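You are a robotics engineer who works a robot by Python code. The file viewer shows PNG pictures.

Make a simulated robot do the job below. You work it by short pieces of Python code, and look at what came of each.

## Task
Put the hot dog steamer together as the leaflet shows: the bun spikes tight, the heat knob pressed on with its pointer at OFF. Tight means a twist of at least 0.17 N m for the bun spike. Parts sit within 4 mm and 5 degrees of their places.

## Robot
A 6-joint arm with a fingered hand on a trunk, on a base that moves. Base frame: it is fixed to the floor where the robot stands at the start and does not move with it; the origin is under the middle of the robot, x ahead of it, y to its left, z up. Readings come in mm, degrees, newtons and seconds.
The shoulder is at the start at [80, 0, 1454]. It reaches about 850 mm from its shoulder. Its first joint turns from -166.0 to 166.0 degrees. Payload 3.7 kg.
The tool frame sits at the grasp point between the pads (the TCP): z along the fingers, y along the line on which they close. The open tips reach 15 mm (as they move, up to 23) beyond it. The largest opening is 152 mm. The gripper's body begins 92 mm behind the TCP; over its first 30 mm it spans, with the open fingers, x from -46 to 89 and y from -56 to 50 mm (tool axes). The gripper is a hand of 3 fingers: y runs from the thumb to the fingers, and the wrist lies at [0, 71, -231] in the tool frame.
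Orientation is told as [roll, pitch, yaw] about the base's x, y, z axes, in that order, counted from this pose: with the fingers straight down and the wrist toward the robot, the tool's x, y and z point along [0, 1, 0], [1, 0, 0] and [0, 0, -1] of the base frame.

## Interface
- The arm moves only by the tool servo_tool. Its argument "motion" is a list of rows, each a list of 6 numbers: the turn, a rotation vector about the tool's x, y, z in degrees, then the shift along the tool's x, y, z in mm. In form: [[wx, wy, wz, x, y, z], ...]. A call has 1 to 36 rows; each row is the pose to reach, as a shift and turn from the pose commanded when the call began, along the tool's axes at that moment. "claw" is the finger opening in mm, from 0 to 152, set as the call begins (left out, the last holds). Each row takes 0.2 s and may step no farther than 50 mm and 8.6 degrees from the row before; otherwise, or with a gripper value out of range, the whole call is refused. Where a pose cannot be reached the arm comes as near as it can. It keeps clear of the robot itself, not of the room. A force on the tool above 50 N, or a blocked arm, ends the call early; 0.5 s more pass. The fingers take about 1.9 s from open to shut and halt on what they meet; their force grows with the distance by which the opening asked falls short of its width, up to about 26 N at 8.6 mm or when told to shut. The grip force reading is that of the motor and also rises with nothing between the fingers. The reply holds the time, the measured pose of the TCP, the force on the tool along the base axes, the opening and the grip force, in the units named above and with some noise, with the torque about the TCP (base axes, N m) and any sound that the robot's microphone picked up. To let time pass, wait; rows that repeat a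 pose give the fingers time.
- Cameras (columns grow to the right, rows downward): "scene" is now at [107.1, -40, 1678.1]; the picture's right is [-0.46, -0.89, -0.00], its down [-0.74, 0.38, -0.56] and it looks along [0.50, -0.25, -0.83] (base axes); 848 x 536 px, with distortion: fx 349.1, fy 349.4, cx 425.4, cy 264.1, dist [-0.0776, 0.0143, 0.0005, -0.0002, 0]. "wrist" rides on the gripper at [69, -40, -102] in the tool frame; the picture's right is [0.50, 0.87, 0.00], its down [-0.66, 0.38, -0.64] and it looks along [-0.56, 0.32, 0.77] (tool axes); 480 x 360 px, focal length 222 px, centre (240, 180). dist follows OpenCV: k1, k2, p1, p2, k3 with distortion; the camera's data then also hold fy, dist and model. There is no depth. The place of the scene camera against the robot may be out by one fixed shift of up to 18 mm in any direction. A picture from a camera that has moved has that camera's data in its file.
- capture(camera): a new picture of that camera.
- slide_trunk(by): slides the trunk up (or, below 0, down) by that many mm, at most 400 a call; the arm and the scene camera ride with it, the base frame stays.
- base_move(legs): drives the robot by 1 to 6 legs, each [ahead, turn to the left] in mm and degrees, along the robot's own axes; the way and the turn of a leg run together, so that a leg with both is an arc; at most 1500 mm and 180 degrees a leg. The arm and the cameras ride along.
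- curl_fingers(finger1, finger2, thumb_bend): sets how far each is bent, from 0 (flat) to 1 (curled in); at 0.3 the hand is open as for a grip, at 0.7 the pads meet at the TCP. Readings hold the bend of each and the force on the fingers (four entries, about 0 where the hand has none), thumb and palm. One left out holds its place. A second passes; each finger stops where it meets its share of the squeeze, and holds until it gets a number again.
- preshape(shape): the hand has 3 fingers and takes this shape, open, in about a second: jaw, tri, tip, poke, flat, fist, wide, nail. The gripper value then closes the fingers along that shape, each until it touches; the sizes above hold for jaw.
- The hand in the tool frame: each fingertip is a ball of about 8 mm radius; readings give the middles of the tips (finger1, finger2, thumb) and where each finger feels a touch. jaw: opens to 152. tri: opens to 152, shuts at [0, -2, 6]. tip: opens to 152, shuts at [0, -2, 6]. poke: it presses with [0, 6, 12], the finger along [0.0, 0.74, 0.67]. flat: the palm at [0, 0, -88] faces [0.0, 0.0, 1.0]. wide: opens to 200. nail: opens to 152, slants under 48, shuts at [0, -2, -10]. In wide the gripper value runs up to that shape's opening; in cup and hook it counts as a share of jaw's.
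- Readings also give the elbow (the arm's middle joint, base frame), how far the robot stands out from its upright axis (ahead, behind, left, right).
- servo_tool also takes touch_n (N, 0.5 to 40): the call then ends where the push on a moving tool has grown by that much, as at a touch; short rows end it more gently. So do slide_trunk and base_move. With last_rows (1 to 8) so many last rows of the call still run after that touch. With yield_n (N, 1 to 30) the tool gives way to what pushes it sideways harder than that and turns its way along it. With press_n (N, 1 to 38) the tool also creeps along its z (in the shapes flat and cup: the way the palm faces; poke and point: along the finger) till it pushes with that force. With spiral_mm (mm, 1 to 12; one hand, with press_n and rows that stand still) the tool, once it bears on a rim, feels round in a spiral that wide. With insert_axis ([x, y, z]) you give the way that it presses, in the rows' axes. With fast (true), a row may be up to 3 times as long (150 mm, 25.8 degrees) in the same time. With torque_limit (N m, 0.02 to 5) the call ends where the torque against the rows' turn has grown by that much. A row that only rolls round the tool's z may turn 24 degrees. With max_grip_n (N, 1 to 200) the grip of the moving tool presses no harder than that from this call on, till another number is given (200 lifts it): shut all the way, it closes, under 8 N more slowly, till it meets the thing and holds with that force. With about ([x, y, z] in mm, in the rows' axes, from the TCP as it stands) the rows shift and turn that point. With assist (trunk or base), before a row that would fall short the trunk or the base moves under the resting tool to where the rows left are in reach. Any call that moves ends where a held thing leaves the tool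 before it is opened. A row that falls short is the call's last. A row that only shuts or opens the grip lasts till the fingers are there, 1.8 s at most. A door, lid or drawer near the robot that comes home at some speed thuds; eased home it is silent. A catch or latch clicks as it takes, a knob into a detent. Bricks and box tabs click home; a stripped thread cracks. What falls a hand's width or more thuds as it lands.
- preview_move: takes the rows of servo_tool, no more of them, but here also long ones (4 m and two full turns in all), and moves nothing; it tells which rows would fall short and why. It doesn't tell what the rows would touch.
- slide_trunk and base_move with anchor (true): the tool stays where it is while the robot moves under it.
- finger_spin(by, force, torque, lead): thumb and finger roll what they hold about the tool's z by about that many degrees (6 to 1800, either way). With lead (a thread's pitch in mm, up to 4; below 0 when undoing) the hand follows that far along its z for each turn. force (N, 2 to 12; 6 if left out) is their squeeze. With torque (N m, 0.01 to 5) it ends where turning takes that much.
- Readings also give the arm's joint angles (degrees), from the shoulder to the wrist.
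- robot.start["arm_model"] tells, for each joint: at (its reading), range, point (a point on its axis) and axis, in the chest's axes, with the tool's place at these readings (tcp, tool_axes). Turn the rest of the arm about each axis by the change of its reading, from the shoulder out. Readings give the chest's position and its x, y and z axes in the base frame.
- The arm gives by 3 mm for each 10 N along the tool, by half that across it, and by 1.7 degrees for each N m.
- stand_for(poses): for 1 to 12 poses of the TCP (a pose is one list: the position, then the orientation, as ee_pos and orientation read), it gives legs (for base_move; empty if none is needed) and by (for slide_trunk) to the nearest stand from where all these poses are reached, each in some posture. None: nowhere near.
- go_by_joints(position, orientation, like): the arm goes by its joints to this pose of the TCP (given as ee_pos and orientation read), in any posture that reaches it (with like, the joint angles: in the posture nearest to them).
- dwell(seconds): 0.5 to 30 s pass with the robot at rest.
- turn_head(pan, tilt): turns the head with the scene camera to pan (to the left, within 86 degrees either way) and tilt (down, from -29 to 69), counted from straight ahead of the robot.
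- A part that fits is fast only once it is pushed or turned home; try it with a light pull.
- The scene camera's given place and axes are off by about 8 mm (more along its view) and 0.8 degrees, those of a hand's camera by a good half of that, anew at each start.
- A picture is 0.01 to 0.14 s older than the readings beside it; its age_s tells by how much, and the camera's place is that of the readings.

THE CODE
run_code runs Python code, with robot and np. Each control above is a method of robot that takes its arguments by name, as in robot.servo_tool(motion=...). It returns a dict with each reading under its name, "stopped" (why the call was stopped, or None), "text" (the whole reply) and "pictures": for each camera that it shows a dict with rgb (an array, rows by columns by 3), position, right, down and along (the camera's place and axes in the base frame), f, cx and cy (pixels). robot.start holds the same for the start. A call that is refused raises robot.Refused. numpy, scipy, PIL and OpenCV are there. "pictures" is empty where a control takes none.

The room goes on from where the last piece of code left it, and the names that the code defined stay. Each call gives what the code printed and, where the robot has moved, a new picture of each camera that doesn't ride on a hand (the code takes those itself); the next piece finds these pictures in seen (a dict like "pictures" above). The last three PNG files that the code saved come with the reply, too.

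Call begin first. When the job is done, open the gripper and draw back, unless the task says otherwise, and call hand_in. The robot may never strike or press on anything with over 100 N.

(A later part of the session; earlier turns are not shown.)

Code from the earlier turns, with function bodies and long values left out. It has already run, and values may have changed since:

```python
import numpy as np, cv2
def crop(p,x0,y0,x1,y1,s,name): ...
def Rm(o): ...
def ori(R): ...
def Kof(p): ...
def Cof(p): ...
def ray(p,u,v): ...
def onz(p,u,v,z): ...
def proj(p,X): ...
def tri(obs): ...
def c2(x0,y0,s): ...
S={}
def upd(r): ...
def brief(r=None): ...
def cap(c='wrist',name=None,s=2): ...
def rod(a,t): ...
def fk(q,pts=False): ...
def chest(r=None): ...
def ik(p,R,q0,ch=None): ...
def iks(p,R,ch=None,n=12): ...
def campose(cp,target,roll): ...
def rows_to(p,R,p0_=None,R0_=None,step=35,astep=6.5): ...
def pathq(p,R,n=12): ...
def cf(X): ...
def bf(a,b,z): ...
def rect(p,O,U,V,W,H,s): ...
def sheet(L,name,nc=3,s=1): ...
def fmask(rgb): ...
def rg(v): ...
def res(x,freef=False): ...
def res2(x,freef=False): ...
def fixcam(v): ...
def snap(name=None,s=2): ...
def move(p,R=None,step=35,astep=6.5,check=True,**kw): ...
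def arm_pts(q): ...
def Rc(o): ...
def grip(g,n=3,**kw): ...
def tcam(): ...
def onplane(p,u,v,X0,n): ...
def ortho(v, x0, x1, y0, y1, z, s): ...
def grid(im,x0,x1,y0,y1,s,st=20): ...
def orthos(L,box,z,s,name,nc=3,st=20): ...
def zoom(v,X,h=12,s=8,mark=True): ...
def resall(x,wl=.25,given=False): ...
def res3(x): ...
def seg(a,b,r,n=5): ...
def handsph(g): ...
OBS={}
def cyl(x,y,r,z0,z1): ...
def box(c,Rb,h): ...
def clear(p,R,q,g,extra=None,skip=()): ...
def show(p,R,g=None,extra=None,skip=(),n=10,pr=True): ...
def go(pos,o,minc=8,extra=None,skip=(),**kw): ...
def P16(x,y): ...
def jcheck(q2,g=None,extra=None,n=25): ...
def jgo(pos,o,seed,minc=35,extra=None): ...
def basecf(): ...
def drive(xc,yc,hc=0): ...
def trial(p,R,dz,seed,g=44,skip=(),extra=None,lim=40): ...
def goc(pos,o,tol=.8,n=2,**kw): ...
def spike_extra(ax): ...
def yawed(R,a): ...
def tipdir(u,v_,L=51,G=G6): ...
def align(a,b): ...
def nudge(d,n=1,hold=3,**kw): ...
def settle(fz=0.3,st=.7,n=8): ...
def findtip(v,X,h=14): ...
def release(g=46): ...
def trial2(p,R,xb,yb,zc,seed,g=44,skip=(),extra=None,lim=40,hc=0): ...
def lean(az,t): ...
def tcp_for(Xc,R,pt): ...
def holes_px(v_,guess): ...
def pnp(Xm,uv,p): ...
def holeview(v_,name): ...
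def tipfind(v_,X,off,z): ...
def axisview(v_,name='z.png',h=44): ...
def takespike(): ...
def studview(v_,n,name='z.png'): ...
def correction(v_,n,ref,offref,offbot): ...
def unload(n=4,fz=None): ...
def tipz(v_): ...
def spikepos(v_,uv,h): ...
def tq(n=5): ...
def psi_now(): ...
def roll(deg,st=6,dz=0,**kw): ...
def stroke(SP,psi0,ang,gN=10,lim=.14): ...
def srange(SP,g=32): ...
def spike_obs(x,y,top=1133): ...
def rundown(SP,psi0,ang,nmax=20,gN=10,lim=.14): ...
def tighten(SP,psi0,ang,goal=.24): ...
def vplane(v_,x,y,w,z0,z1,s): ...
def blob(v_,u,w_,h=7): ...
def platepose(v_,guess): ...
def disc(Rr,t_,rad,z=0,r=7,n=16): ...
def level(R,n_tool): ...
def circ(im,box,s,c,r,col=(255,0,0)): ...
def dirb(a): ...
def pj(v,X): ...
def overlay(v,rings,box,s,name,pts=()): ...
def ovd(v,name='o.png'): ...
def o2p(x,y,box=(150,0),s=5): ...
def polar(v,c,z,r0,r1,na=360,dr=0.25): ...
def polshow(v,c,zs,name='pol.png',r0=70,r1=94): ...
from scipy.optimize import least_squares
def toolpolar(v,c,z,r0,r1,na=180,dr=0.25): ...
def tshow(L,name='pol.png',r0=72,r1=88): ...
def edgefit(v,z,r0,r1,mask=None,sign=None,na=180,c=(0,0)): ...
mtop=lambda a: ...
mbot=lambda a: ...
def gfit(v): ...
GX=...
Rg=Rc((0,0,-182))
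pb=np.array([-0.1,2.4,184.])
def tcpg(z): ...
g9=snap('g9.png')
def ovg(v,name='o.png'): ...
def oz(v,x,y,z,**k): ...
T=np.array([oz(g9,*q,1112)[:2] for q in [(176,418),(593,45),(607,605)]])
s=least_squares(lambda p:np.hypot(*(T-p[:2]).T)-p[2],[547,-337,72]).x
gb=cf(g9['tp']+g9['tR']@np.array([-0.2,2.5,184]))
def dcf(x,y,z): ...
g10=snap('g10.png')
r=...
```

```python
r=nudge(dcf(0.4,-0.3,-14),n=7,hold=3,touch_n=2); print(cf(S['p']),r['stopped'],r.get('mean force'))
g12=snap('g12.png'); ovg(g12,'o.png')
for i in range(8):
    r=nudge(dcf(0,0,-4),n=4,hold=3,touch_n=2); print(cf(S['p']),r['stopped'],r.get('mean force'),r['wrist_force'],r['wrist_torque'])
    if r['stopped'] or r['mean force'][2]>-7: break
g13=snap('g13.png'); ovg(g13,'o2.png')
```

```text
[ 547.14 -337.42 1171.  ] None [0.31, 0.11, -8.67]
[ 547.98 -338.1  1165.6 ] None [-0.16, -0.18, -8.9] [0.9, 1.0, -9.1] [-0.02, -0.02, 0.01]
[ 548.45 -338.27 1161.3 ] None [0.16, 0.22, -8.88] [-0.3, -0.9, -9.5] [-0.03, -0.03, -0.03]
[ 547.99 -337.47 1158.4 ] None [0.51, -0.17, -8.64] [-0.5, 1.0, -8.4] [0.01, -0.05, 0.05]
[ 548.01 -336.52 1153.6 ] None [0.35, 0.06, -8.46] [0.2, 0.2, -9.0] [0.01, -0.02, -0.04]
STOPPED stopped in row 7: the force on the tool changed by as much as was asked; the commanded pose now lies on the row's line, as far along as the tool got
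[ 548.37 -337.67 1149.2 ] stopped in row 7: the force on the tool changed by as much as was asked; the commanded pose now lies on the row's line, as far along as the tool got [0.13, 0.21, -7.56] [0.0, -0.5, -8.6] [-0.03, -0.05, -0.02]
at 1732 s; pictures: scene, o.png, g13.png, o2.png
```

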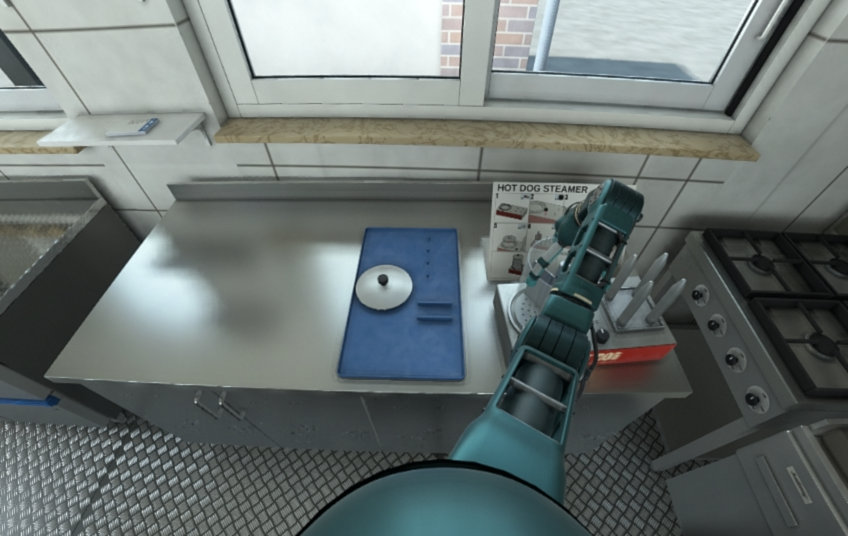

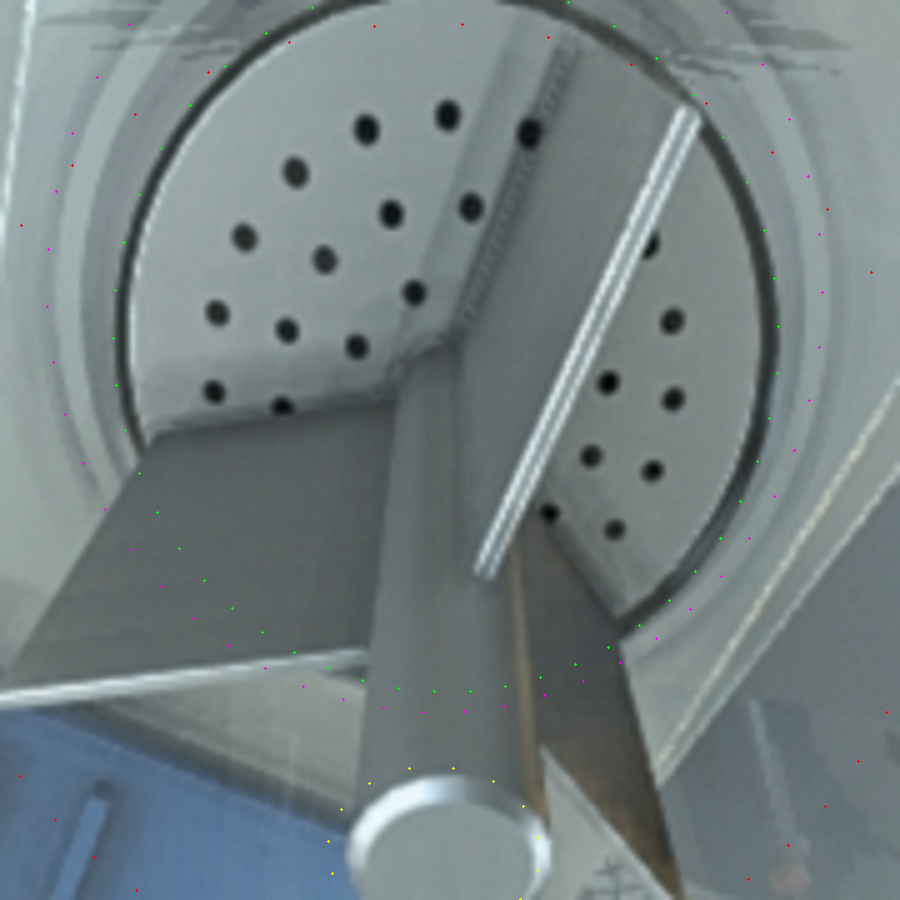

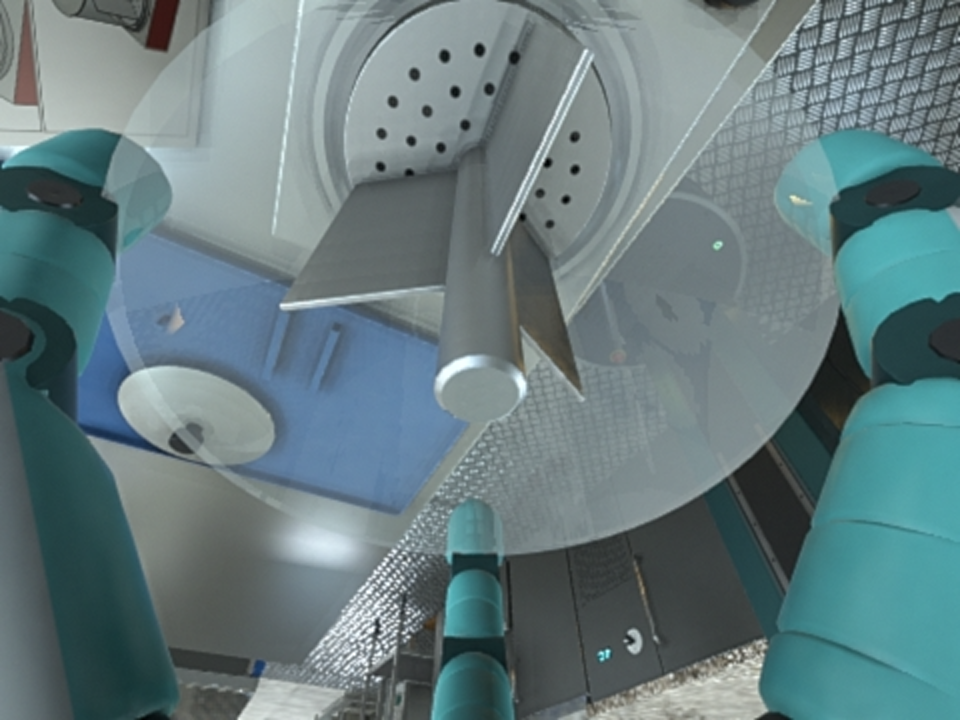

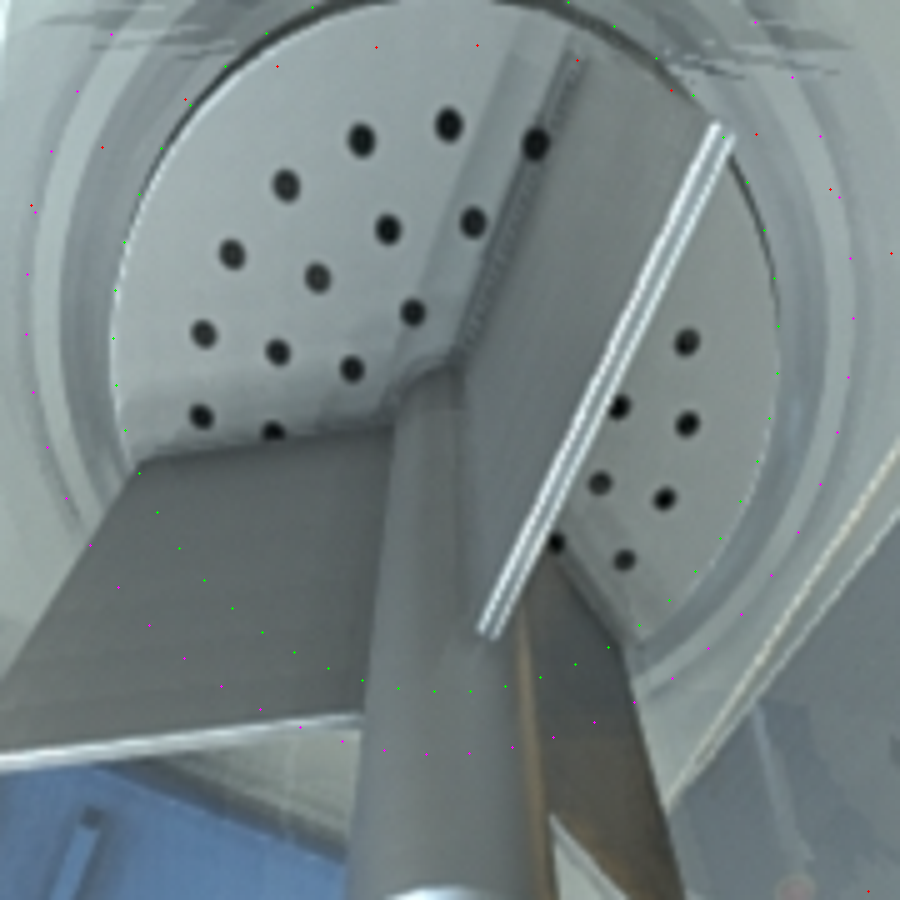

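```python
for i in range(8):
    r=nudge(dcf(0,0,-1),n=2,hold=4); print(cf(S['p']),r['stopped'],r.get('mean force'),r['wrist_torque'],r['finger forces'])
    if r['mean force'][2]>-0.5: break
g14=snap('g14.png'); print(gfit(g14))
```

```text
[ 548.47 -337.32 1149.1 ] None [-0.29, -0.24, -7.39] [-0.07, -0.06, -0.02] [22.1, 21.0, 0.0, 0.0, 30.1, 0.1]
[ 548.27 -337.7  1148.7 ] None [-0.16, 0.31, -5.69] [-0.17, -0.17, 0.0] [22.1, 21.1, 0.1, 0.1, 29.4, 0.1]
[ 547.96 -337.69 1149.4 ] None [-0.01, -0.37, -3.12] [-0.2, -0.23, -0.01] [21.8, 20.5, 0.0, 0.0, 28.9, 0.0]
[ 547.65 -337.37 1149.3 ] None [0.51, -1.6, -0.11] [-0.14, -0.17, -0.01] [21.2, 19.9, 0.0, 0.0, 28.6, 0.1]
((array([-0.13,  1.11, 81.99]), 0.22), (array([-1.16,  2.49, 78.42]), 1.3))
at 1739 s; pictures: scene, g14.png
```

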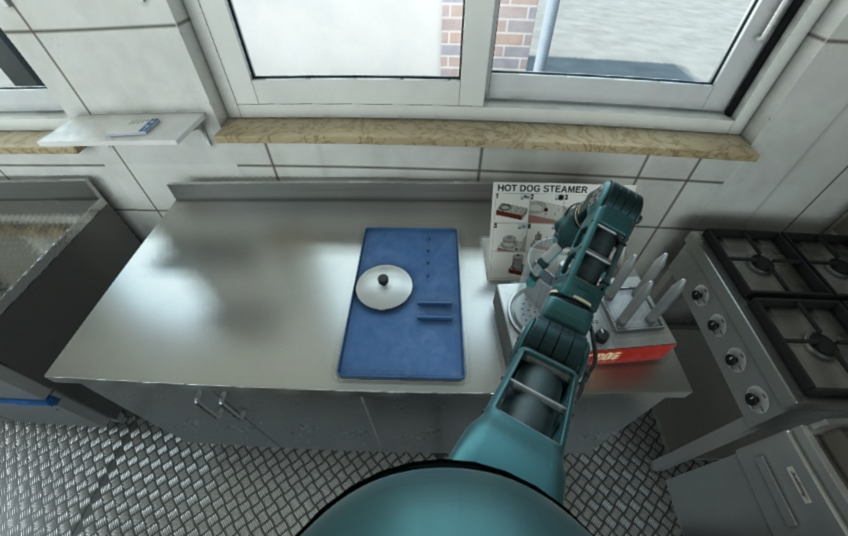

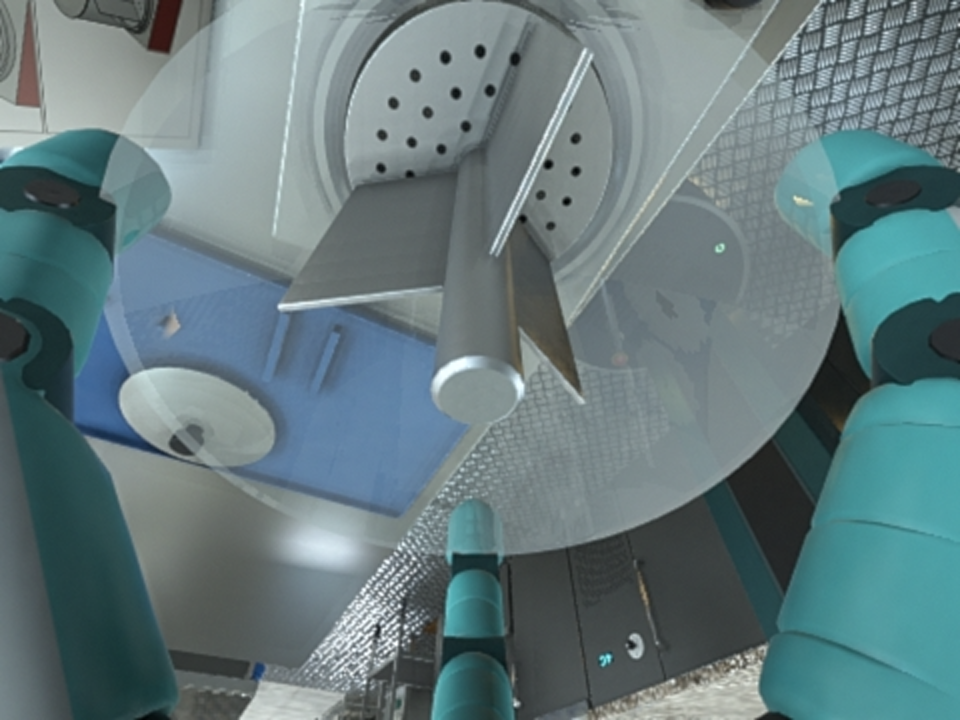

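```python
r=grip(0,n=3,max_grip_n=10); print(r.get('mean force'),r['finger forces'])
r=grip(0,n=3,max_grip_n=4); print(r.get('mean force'),r['finger forces'])
r=grip(176,n=5); print(r.get('mean force'),r['finger forces'],r['finger_gap'],r['stopped'])
r=grip(190,n=4); print(r.get('mean force'),r['finger forces'],r['finger_gap'],r['text'][-200:])
g15=snap('g15.png'); print(gfit(g15))
r=nudge(dcf(0,0,70),n=7,hold=3,touch_n=3); print(cf(S['p']),r['stopped'],r.get('mean force'))
g16=snap('g16.png'); polshow(g16,(547.3,-337.6),(1165,978),r0=70,r1=96)
```

```text
[0.32, -0.68, 0.64] [8.7, 8.8, 0.0, 0.1, 11.0, 0.0]
[-0.19, 0.1, 1.27] [3.0, 2.8, 0.1, 0.0, 3.5, 0.0]
[-0.03, 0.07, -0.59] [0.0, 0.0, 0.1, 0.0, 0.1, 0.0] 175.6 None
[0.11, 0.04, -0.01] [0.0, 0.1, 0.0, 0.0, 0.1, 0.0] 189.6 .9]
stands out: [725.0, 268.0, 304.0, 392.0]
chest position: [-83.3, -34.4, 1474.2]
chest axes: [[0.9609, -0.2771, -0.0001], [0.2771, 0.9609, 0.0001], [0.0, -0.0001, 1.0]]
head pan, tilt: [-0.1, 47.9]
((array([ 0.33, -0.14, 81.  ]), 0.09), (array([ 1.43,  2.5 , 78.97]), 1.77))
[ 547.29 -337.9  1216.  ] None [0.0, 0.1, 0.07]
at 1751 s; pictures: scene, g15.png, g16.png, pol.png
```

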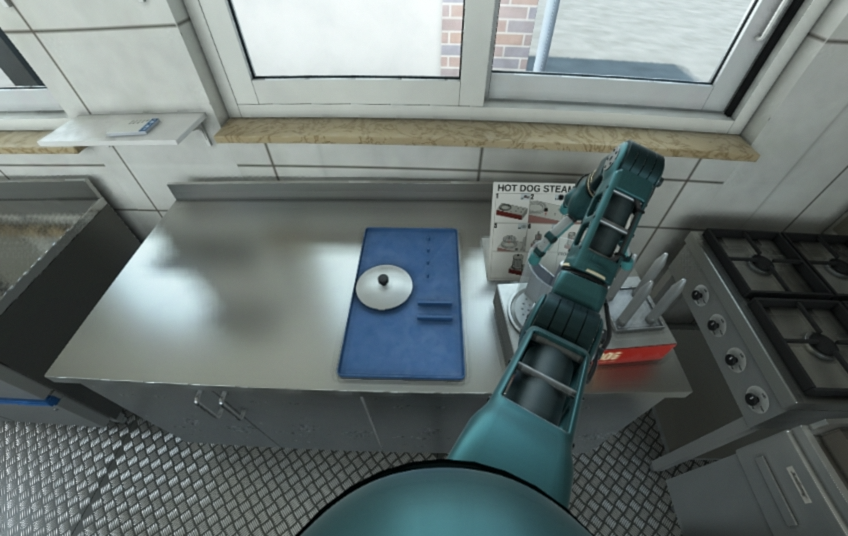

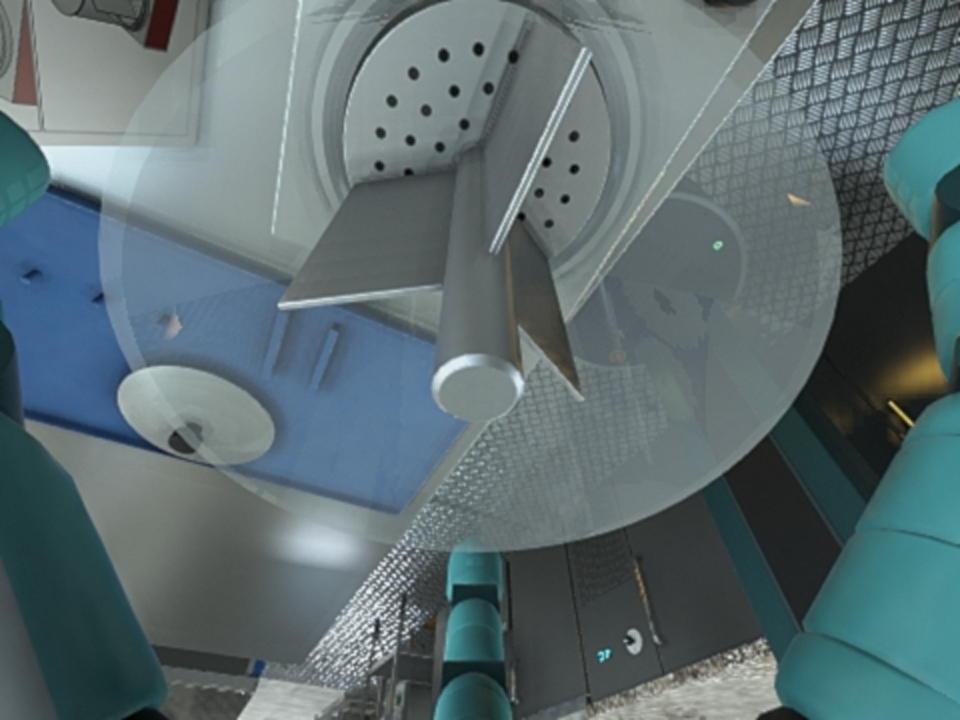

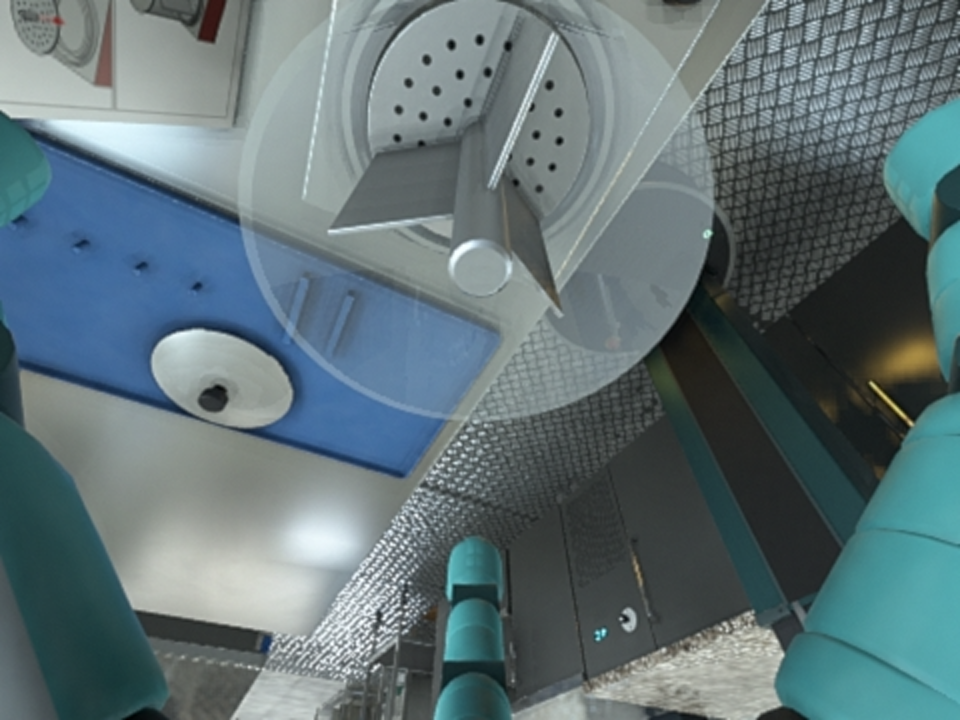

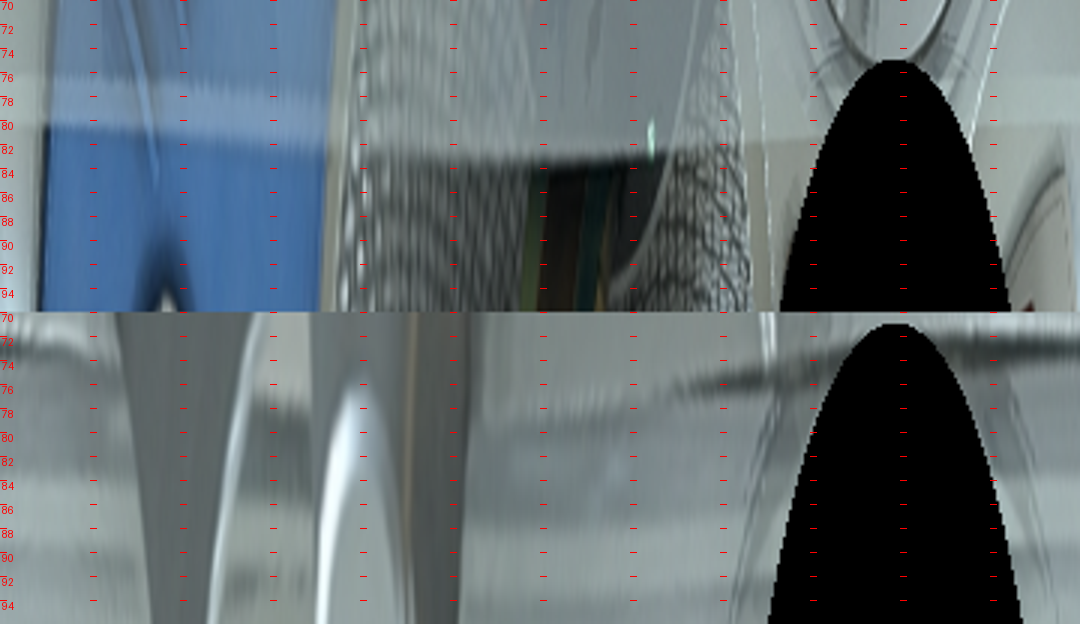

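```python
OBS['glass']=cyl(546.5,-337.6,83,966,1166)
r=nudge(dcf(0,0,30),n=3,hold=1)
r=go((545,-120,1250),(0,0,-155),step=25); 
r=robot.preshape(shape='tip'); upd(r); r=grip(60,n=4,max_grip_n=20); brief(r)
seed=S['r']['joint angles']
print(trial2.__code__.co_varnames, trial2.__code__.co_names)
for xb in (-67,-30,0,30):
  for yb in (-56,):
    for zc in (1476,1380,1280):
        print(xb,yb,zc,[trial2(bf(694,94,z),Rc((0,0,ps)),xb,yb,zc,seed,g=50,skip=('lid',))[:2] for z,ps in ((922,-140),(922,-155),(1000,-150))])
```

```text
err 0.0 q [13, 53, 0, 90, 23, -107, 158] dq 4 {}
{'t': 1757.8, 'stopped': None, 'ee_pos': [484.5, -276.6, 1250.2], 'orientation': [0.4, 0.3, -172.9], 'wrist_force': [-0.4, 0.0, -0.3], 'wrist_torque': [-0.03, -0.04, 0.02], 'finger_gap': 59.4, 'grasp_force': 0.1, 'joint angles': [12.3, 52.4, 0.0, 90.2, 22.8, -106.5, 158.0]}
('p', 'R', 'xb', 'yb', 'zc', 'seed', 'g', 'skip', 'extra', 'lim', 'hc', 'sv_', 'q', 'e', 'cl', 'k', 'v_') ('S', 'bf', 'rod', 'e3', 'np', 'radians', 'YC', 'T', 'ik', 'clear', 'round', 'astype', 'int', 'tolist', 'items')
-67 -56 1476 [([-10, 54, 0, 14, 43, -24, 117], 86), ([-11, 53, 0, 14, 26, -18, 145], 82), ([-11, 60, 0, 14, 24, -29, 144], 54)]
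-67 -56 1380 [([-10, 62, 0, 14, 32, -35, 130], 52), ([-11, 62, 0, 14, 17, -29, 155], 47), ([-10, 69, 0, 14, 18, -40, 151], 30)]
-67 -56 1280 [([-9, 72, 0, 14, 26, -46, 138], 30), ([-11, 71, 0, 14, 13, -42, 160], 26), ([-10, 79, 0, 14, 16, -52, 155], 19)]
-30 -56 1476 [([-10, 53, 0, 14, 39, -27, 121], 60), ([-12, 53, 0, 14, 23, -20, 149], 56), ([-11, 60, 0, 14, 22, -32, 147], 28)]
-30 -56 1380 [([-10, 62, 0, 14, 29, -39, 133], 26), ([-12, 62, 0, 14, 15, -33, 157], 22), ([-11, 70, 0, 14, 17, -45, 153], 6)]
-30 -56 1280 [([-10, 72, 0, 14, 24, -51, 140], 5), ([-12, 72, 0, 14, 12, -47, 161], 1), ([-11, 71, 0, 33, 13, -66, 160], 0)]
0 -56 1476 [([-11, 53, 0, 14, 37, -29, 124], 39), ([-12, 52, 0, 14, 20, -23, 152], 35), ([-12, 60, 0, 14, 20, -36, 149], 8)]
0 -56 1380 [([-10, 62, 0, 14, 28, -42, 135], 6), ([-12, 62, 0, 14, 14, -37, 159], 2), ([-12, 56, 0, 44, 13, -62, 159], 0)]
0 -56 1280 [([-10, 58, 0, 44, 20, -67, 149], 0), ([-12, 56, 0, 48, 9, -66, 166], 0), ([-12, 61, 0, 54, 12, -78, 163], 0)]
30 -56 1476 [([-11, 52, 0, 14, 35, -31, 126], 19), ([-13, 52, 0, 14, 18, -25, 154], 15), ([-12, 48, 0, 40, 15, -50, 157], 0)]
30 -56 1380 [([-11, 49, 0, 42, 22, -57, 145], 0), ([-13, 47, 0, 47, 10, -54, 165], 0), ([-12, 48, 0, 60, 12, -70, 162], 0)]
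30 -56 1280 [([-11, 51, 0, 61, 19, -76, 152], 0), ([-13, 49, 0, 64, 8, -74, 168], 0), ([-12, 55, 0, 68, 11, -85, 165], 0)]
at 1758 s; pictures: scene
```

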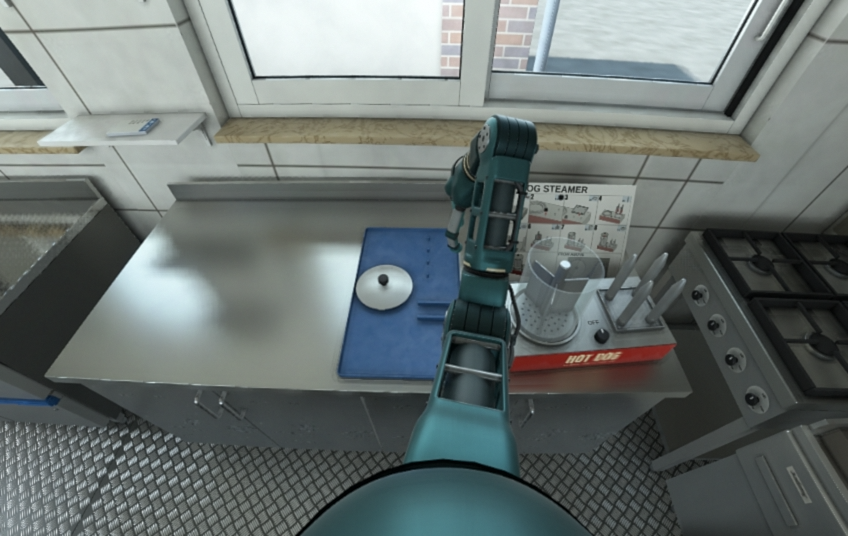

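```python
LX=np.array([[r_*np.cos(a),r_*np.sin(a),z,6] for r_,z in ((80,38),(72,45),(45,32)) for a in np.linspace(0,2*np.pi,24,endpoint=False)])
for xb,zc in ((20,1330),(30,1350)):
    print(xb,zc)
    for pos,ps in (((694,94,922),-140),((694,94,980),-140),((660,94,1050),-140)):
        print('  ',pos,trial2(bf(*pos),Rc((0,0,ps)),xb,-56,zc,seed,g=50,skip=('lid',)))
    for pos,ps in (((660,94,1176),-140),((640,0,1250),-155),((600,-150,1260),-175),((546.5,-337.6,1250),-190),((546.5,-337.6,1250),-195),((546.5,-337.6,1205),-190)):
        print('  ',pos,trial2(bf(*pos),Rc((0,0,ps)),xb,-56,1474,seed,g=30,skip=('lid',),extra=LX))
print(basecf())
```

```text
20 1330
   (694, 94, 922) ([-11, 51, 0, 48, 20, -65, 148], 0, {'counter': (34, 'h15')})
   (694, 94, 980) ([-11, 53, 0, 57, 19, -75, 152], 0, {})
   (660, 94, 1050) ([-11, 52, 0, 76, 18, -91, 158], 0, {})
   (660, 94, 1176) ([-11, 50, 0, 75, 18, -89, 157], 0, {})
   (640, 0, 1250) ([-3, 53, 0, 90, 14, -104, 166], 0, {})
   (600, -150, 1260) ([13, 50, 0, 100, 12, -111, 170], 0, {})
   (546.5, -337.6, 1250) ([35, 51, 0, 94, 17, -107, 165], 0, {'glass': (33, 'h104')})
   (546.5, -337.6, 1250) ([35, 51, 0, 95, 13, -107, 168], 0, {'glass': (33, 'h104')})
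   (546.5, -337.6, 1205) ([35, 46, 0, 93, 16, -102, 163], 0, {'divpost': (27, 'h47'), 'glass': (-6, 'h104')})
30 1350
   (694, 94, 922) ([-11, 48, 0, 50, 20, -63, 148], 0, {'counter': (34, 'h15')})
   (694, 94, 980) ([-11, 50, 0, 59, 19, -74, 151], 0, {})
   (660, 94, 1050) ([-12, 49, 0, 78, 18, -91, 158], 0, {})
   (660, 94, 1176) ([-12, 49, 0, 78, 18, -91, 158], 0, {})
   (640, 0, 1250) ([-3, 51, 0, 93, 14, -106, 167], 0, {})
   (600, -150, 1260) ([14, 49, 0, 103, 13, -113, 171], 0, {})
   (546.5, -337.6, 1250) ([36, 50, 0, 96, 17, -109, 165], 0, {'glass': (33, 'h104')})
   (546.5, -337.6, 1250) ([35, 50, 0, 97, 14, -108, 168], 0, {'glass': (33, 'h104')})
   (546.5, -337.6, 1205) ([36, 45, 0, 96, 17, -103, 163], 0, {'divpost': (27, 'h47'), 'glass': (-6, 'h104')})
(array([-67.34, -56.  ]), 1.4999999999999982)
at 1758 s; pictures: none, as the robot has not moved
```

```python
r=go((590,92,1200),(0,0,-140),step=25)
r=robot.base_move(legs=[[87,0]]); upd(r); brief(r); print(basecf(), cf(S['p']))
r=robot.slide_trunk(by=-145); upd(r); brief(r); print(cf(S['p']), r['chest position'])
r=go((694,94,1000),(0,0,-140),step=20); r=nudge(np.zeros(3)); print(cf(S['p']))
l0=snap('l0.png'); p=cap('scene')
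overlay(l0,[(bf(694,94,885),85,(255,0,0),None),(bf(694,94,925),15,(0,255,0),None)],(120,0,360,240),4,'o.png');
```

```text
err 0.0 q [-10, 55, 0, 70, 18, -89, 157] dq 4 {}
{'t': 1761.9, 'stopped': None, 'ee_pos': [676.9, -112.2, 1197.4], 'orientation': [-0.3, -0.3, -157.0], 'wrist_force': [0.3, 0.4, 0.3], 'wrist_torque': [0.03, 0.0, 0.01], 'finger_gap': 59.8, 'grasp_force': 0.0, 'joint angles': [-9.8, 55.5, 0.0, 69.4, 18.4, -89.0, 156.5]}
(array([ 13.24, -58.62]), 1.2999999999999972) [ 679.48   95.35 1197.4 ]
{'t': 1764.3, 'stopped': None, 'ee_pos': [673.2, -109.6, 1056.4], 'orientation': [-0.2, -0.1, -157.0], 'wrist_force': [0.2, 0.1, 0.7], 'wrist_torque': [0.02, 0.0, 0.03], 'finger_gap': 59.8, 'grasp_force': 0.1, 'joint angles': [-9.8, 55.5, 0.0, 69.5, 18.4, -89.0, 156.5]}
[ 675.17   96.73 1056.4 ] [-1.5, -58.1, 1330.0]
err 0.0 q [-9, 55, 0, 58, 19, -77, 152] dq 1 {}
[693.91  92.44 997.3 ]
at 1767 s; pictures: scene, l0.png, o.png
```

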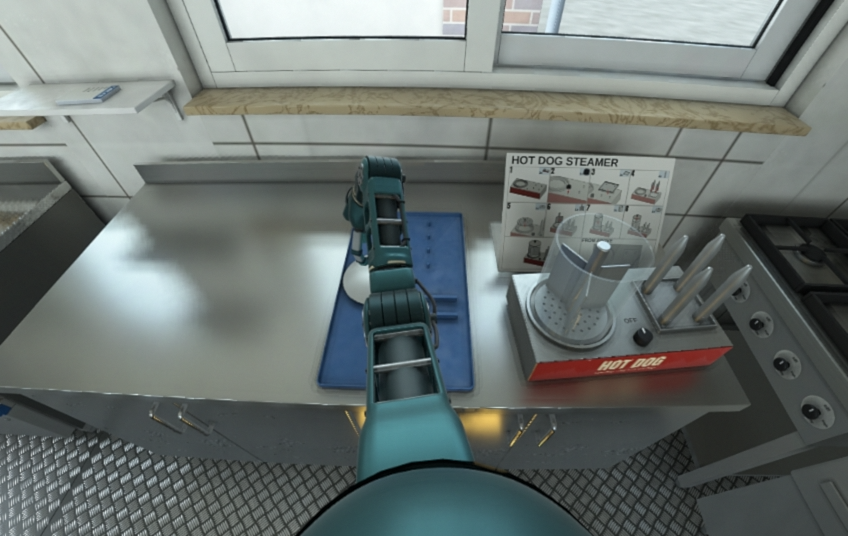

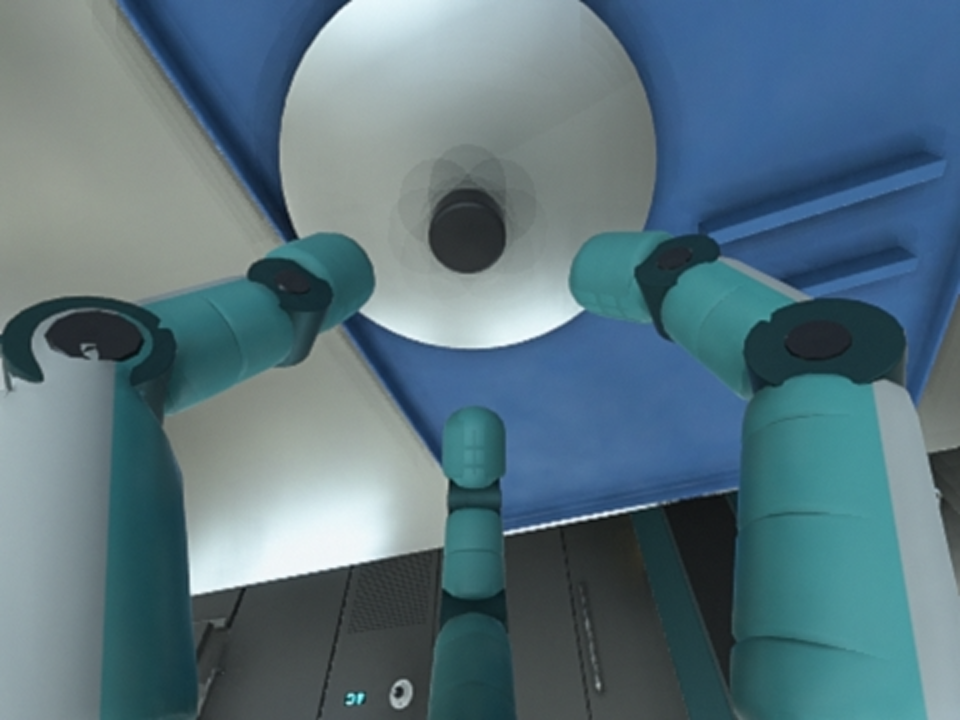

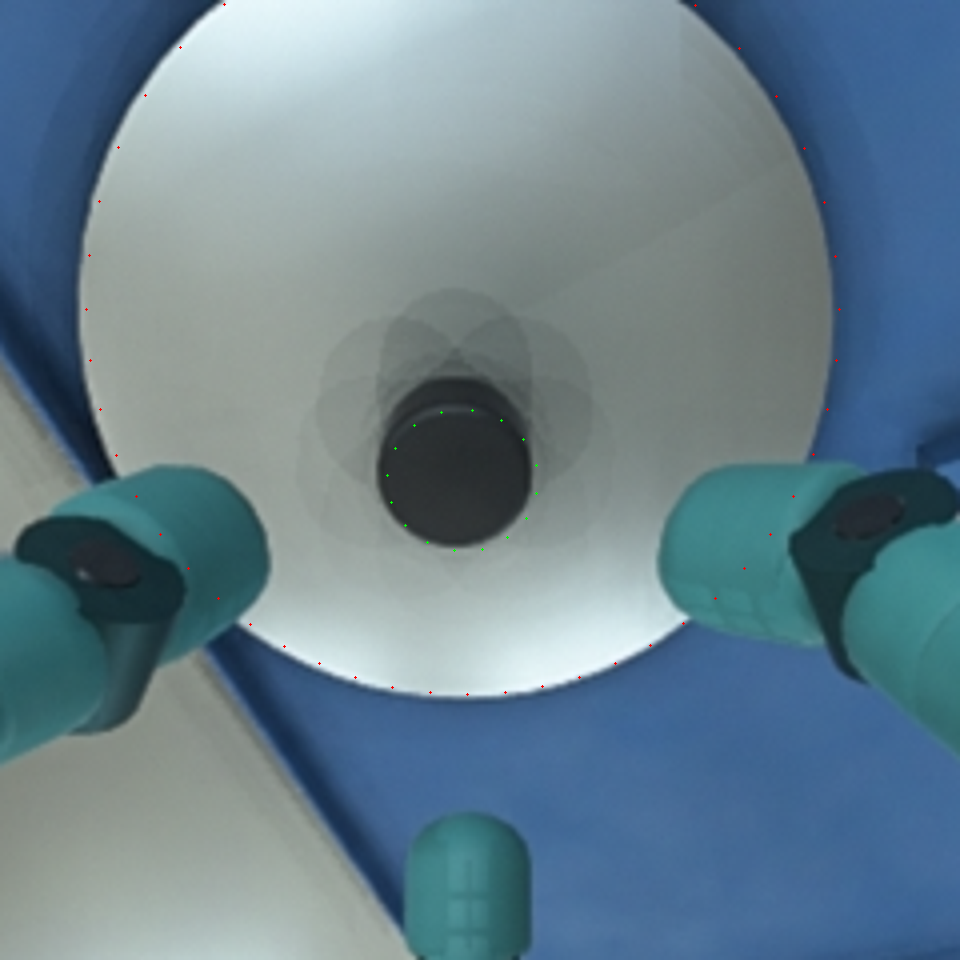

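```python
K=oz(l0,455,474,925,box=(120,0),s=4); print(K)
r=go((K[0],K[1],950),(0,0,-140),step=12,skip=('lid',)); r=nudge(np.zeros(3)); print(cf(S['p']))
l1=snap('l1.png')
def ovk(v,name='o.png'):
    c=cf(v['tp'])
    return overlay(v,[(bf(c[0],c[1],925),15,(0,255,0),None),(bf(c[0],c[1],911),15,(255,255,0),None),(bf(c[0],c[1],885),85,(255,0,0),None)],(140,60,340,260),5,name)
ovk(l1);
```

```text
[696.58  94.68 925.  ]
err 0.0 q [-9, 53, 0, 51, 20, -69, 149] dq 1 {}
[696.17  94.93 950.3 ]
at 1769 s; pictures: scene, l1.png, o.png
```

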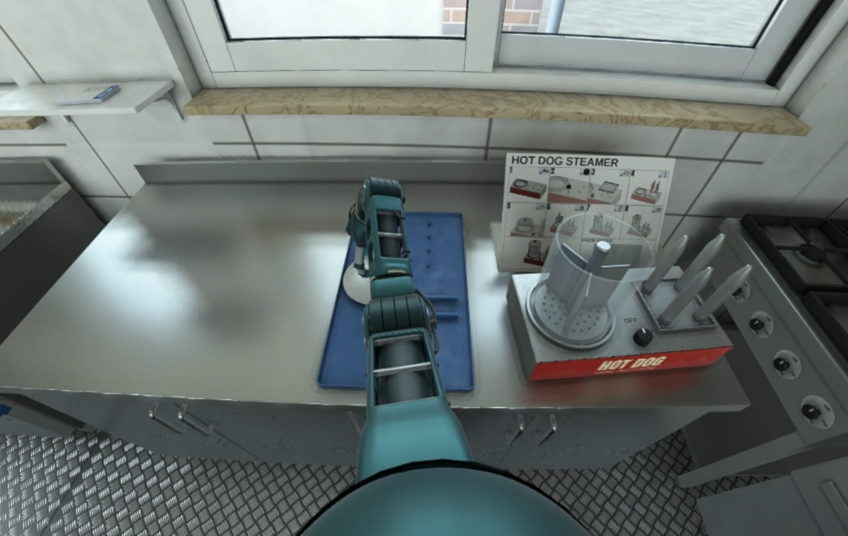

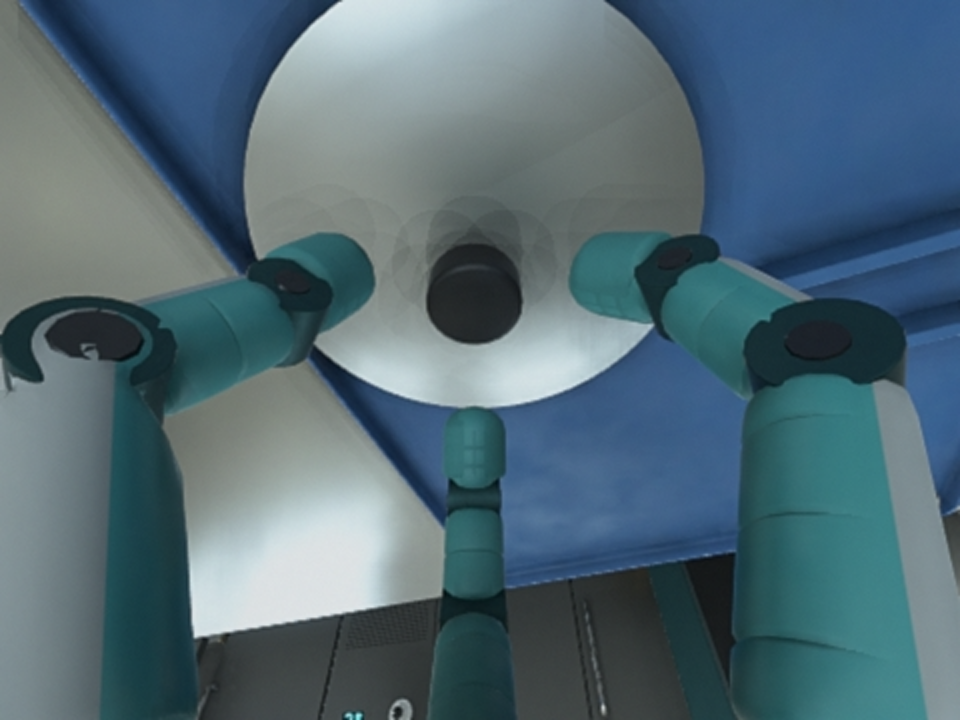

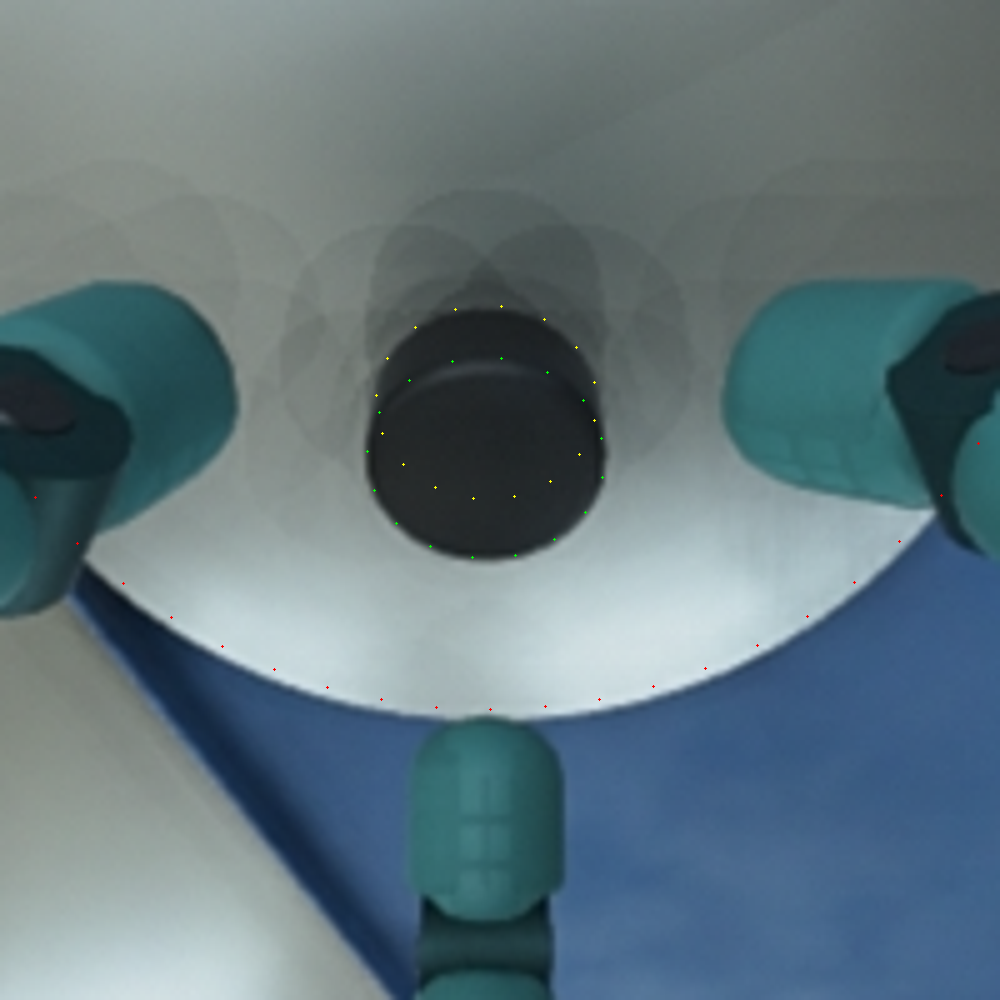

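```python
r=grip(48,n=3,max_grip_n=5)
r=nudge(dcf(0,0,-27),n=7,hold=3,touch_n=2); print(cf(S['p']),r['stopped'],r.get('mean force'))
l2=snap('l2.png'); ovk(l2)
r=grip(0,n=7,max_grip_n=5); print(r['finger_gap'],r['finger forces'],r['fingertips'],r.get('touch'),r.get('mean force'))
r=grip(0,n=4,max_grip_n=16); print(r['finger_gap'],r['finger forces'],r['fingertips'],r.get('touch'),r.get('mean force'))
l3=snap('l3.png')
```

```text
[697.12  94.91 923.9 ] None [0.19, 0.19, -0.06]
27.0 [3.7, 4.9, 0.0, 0.0, 3.7, 0.0] [[17.9, 10.2, 6.0], [-21.4, 11.4, 5.8], [-0.4, -20.4, 5.9]] [[11.7, 6.8, 5.6], [-15.0, 9.4, 7.3], [-1.1, -13.6, 6.4]] [-0.4, 0.13, 0.23]
26.3 [13.0, 14.5, 0.1, 0.0, 13.1, 0.0] [[17.2, 10.0, 5.8], [-20.2, 12.5, 5.6], [0.0, -18.5, 5.8]] [[11.7, 6.9, 6.2], [-15.4, 9.1, 5.8], [-1.0, -14.8, 5.9]] [-0.37, 0.21, -0.43]
at 1777 s; pictures: scene, l2.png, o.png, l3.png
```

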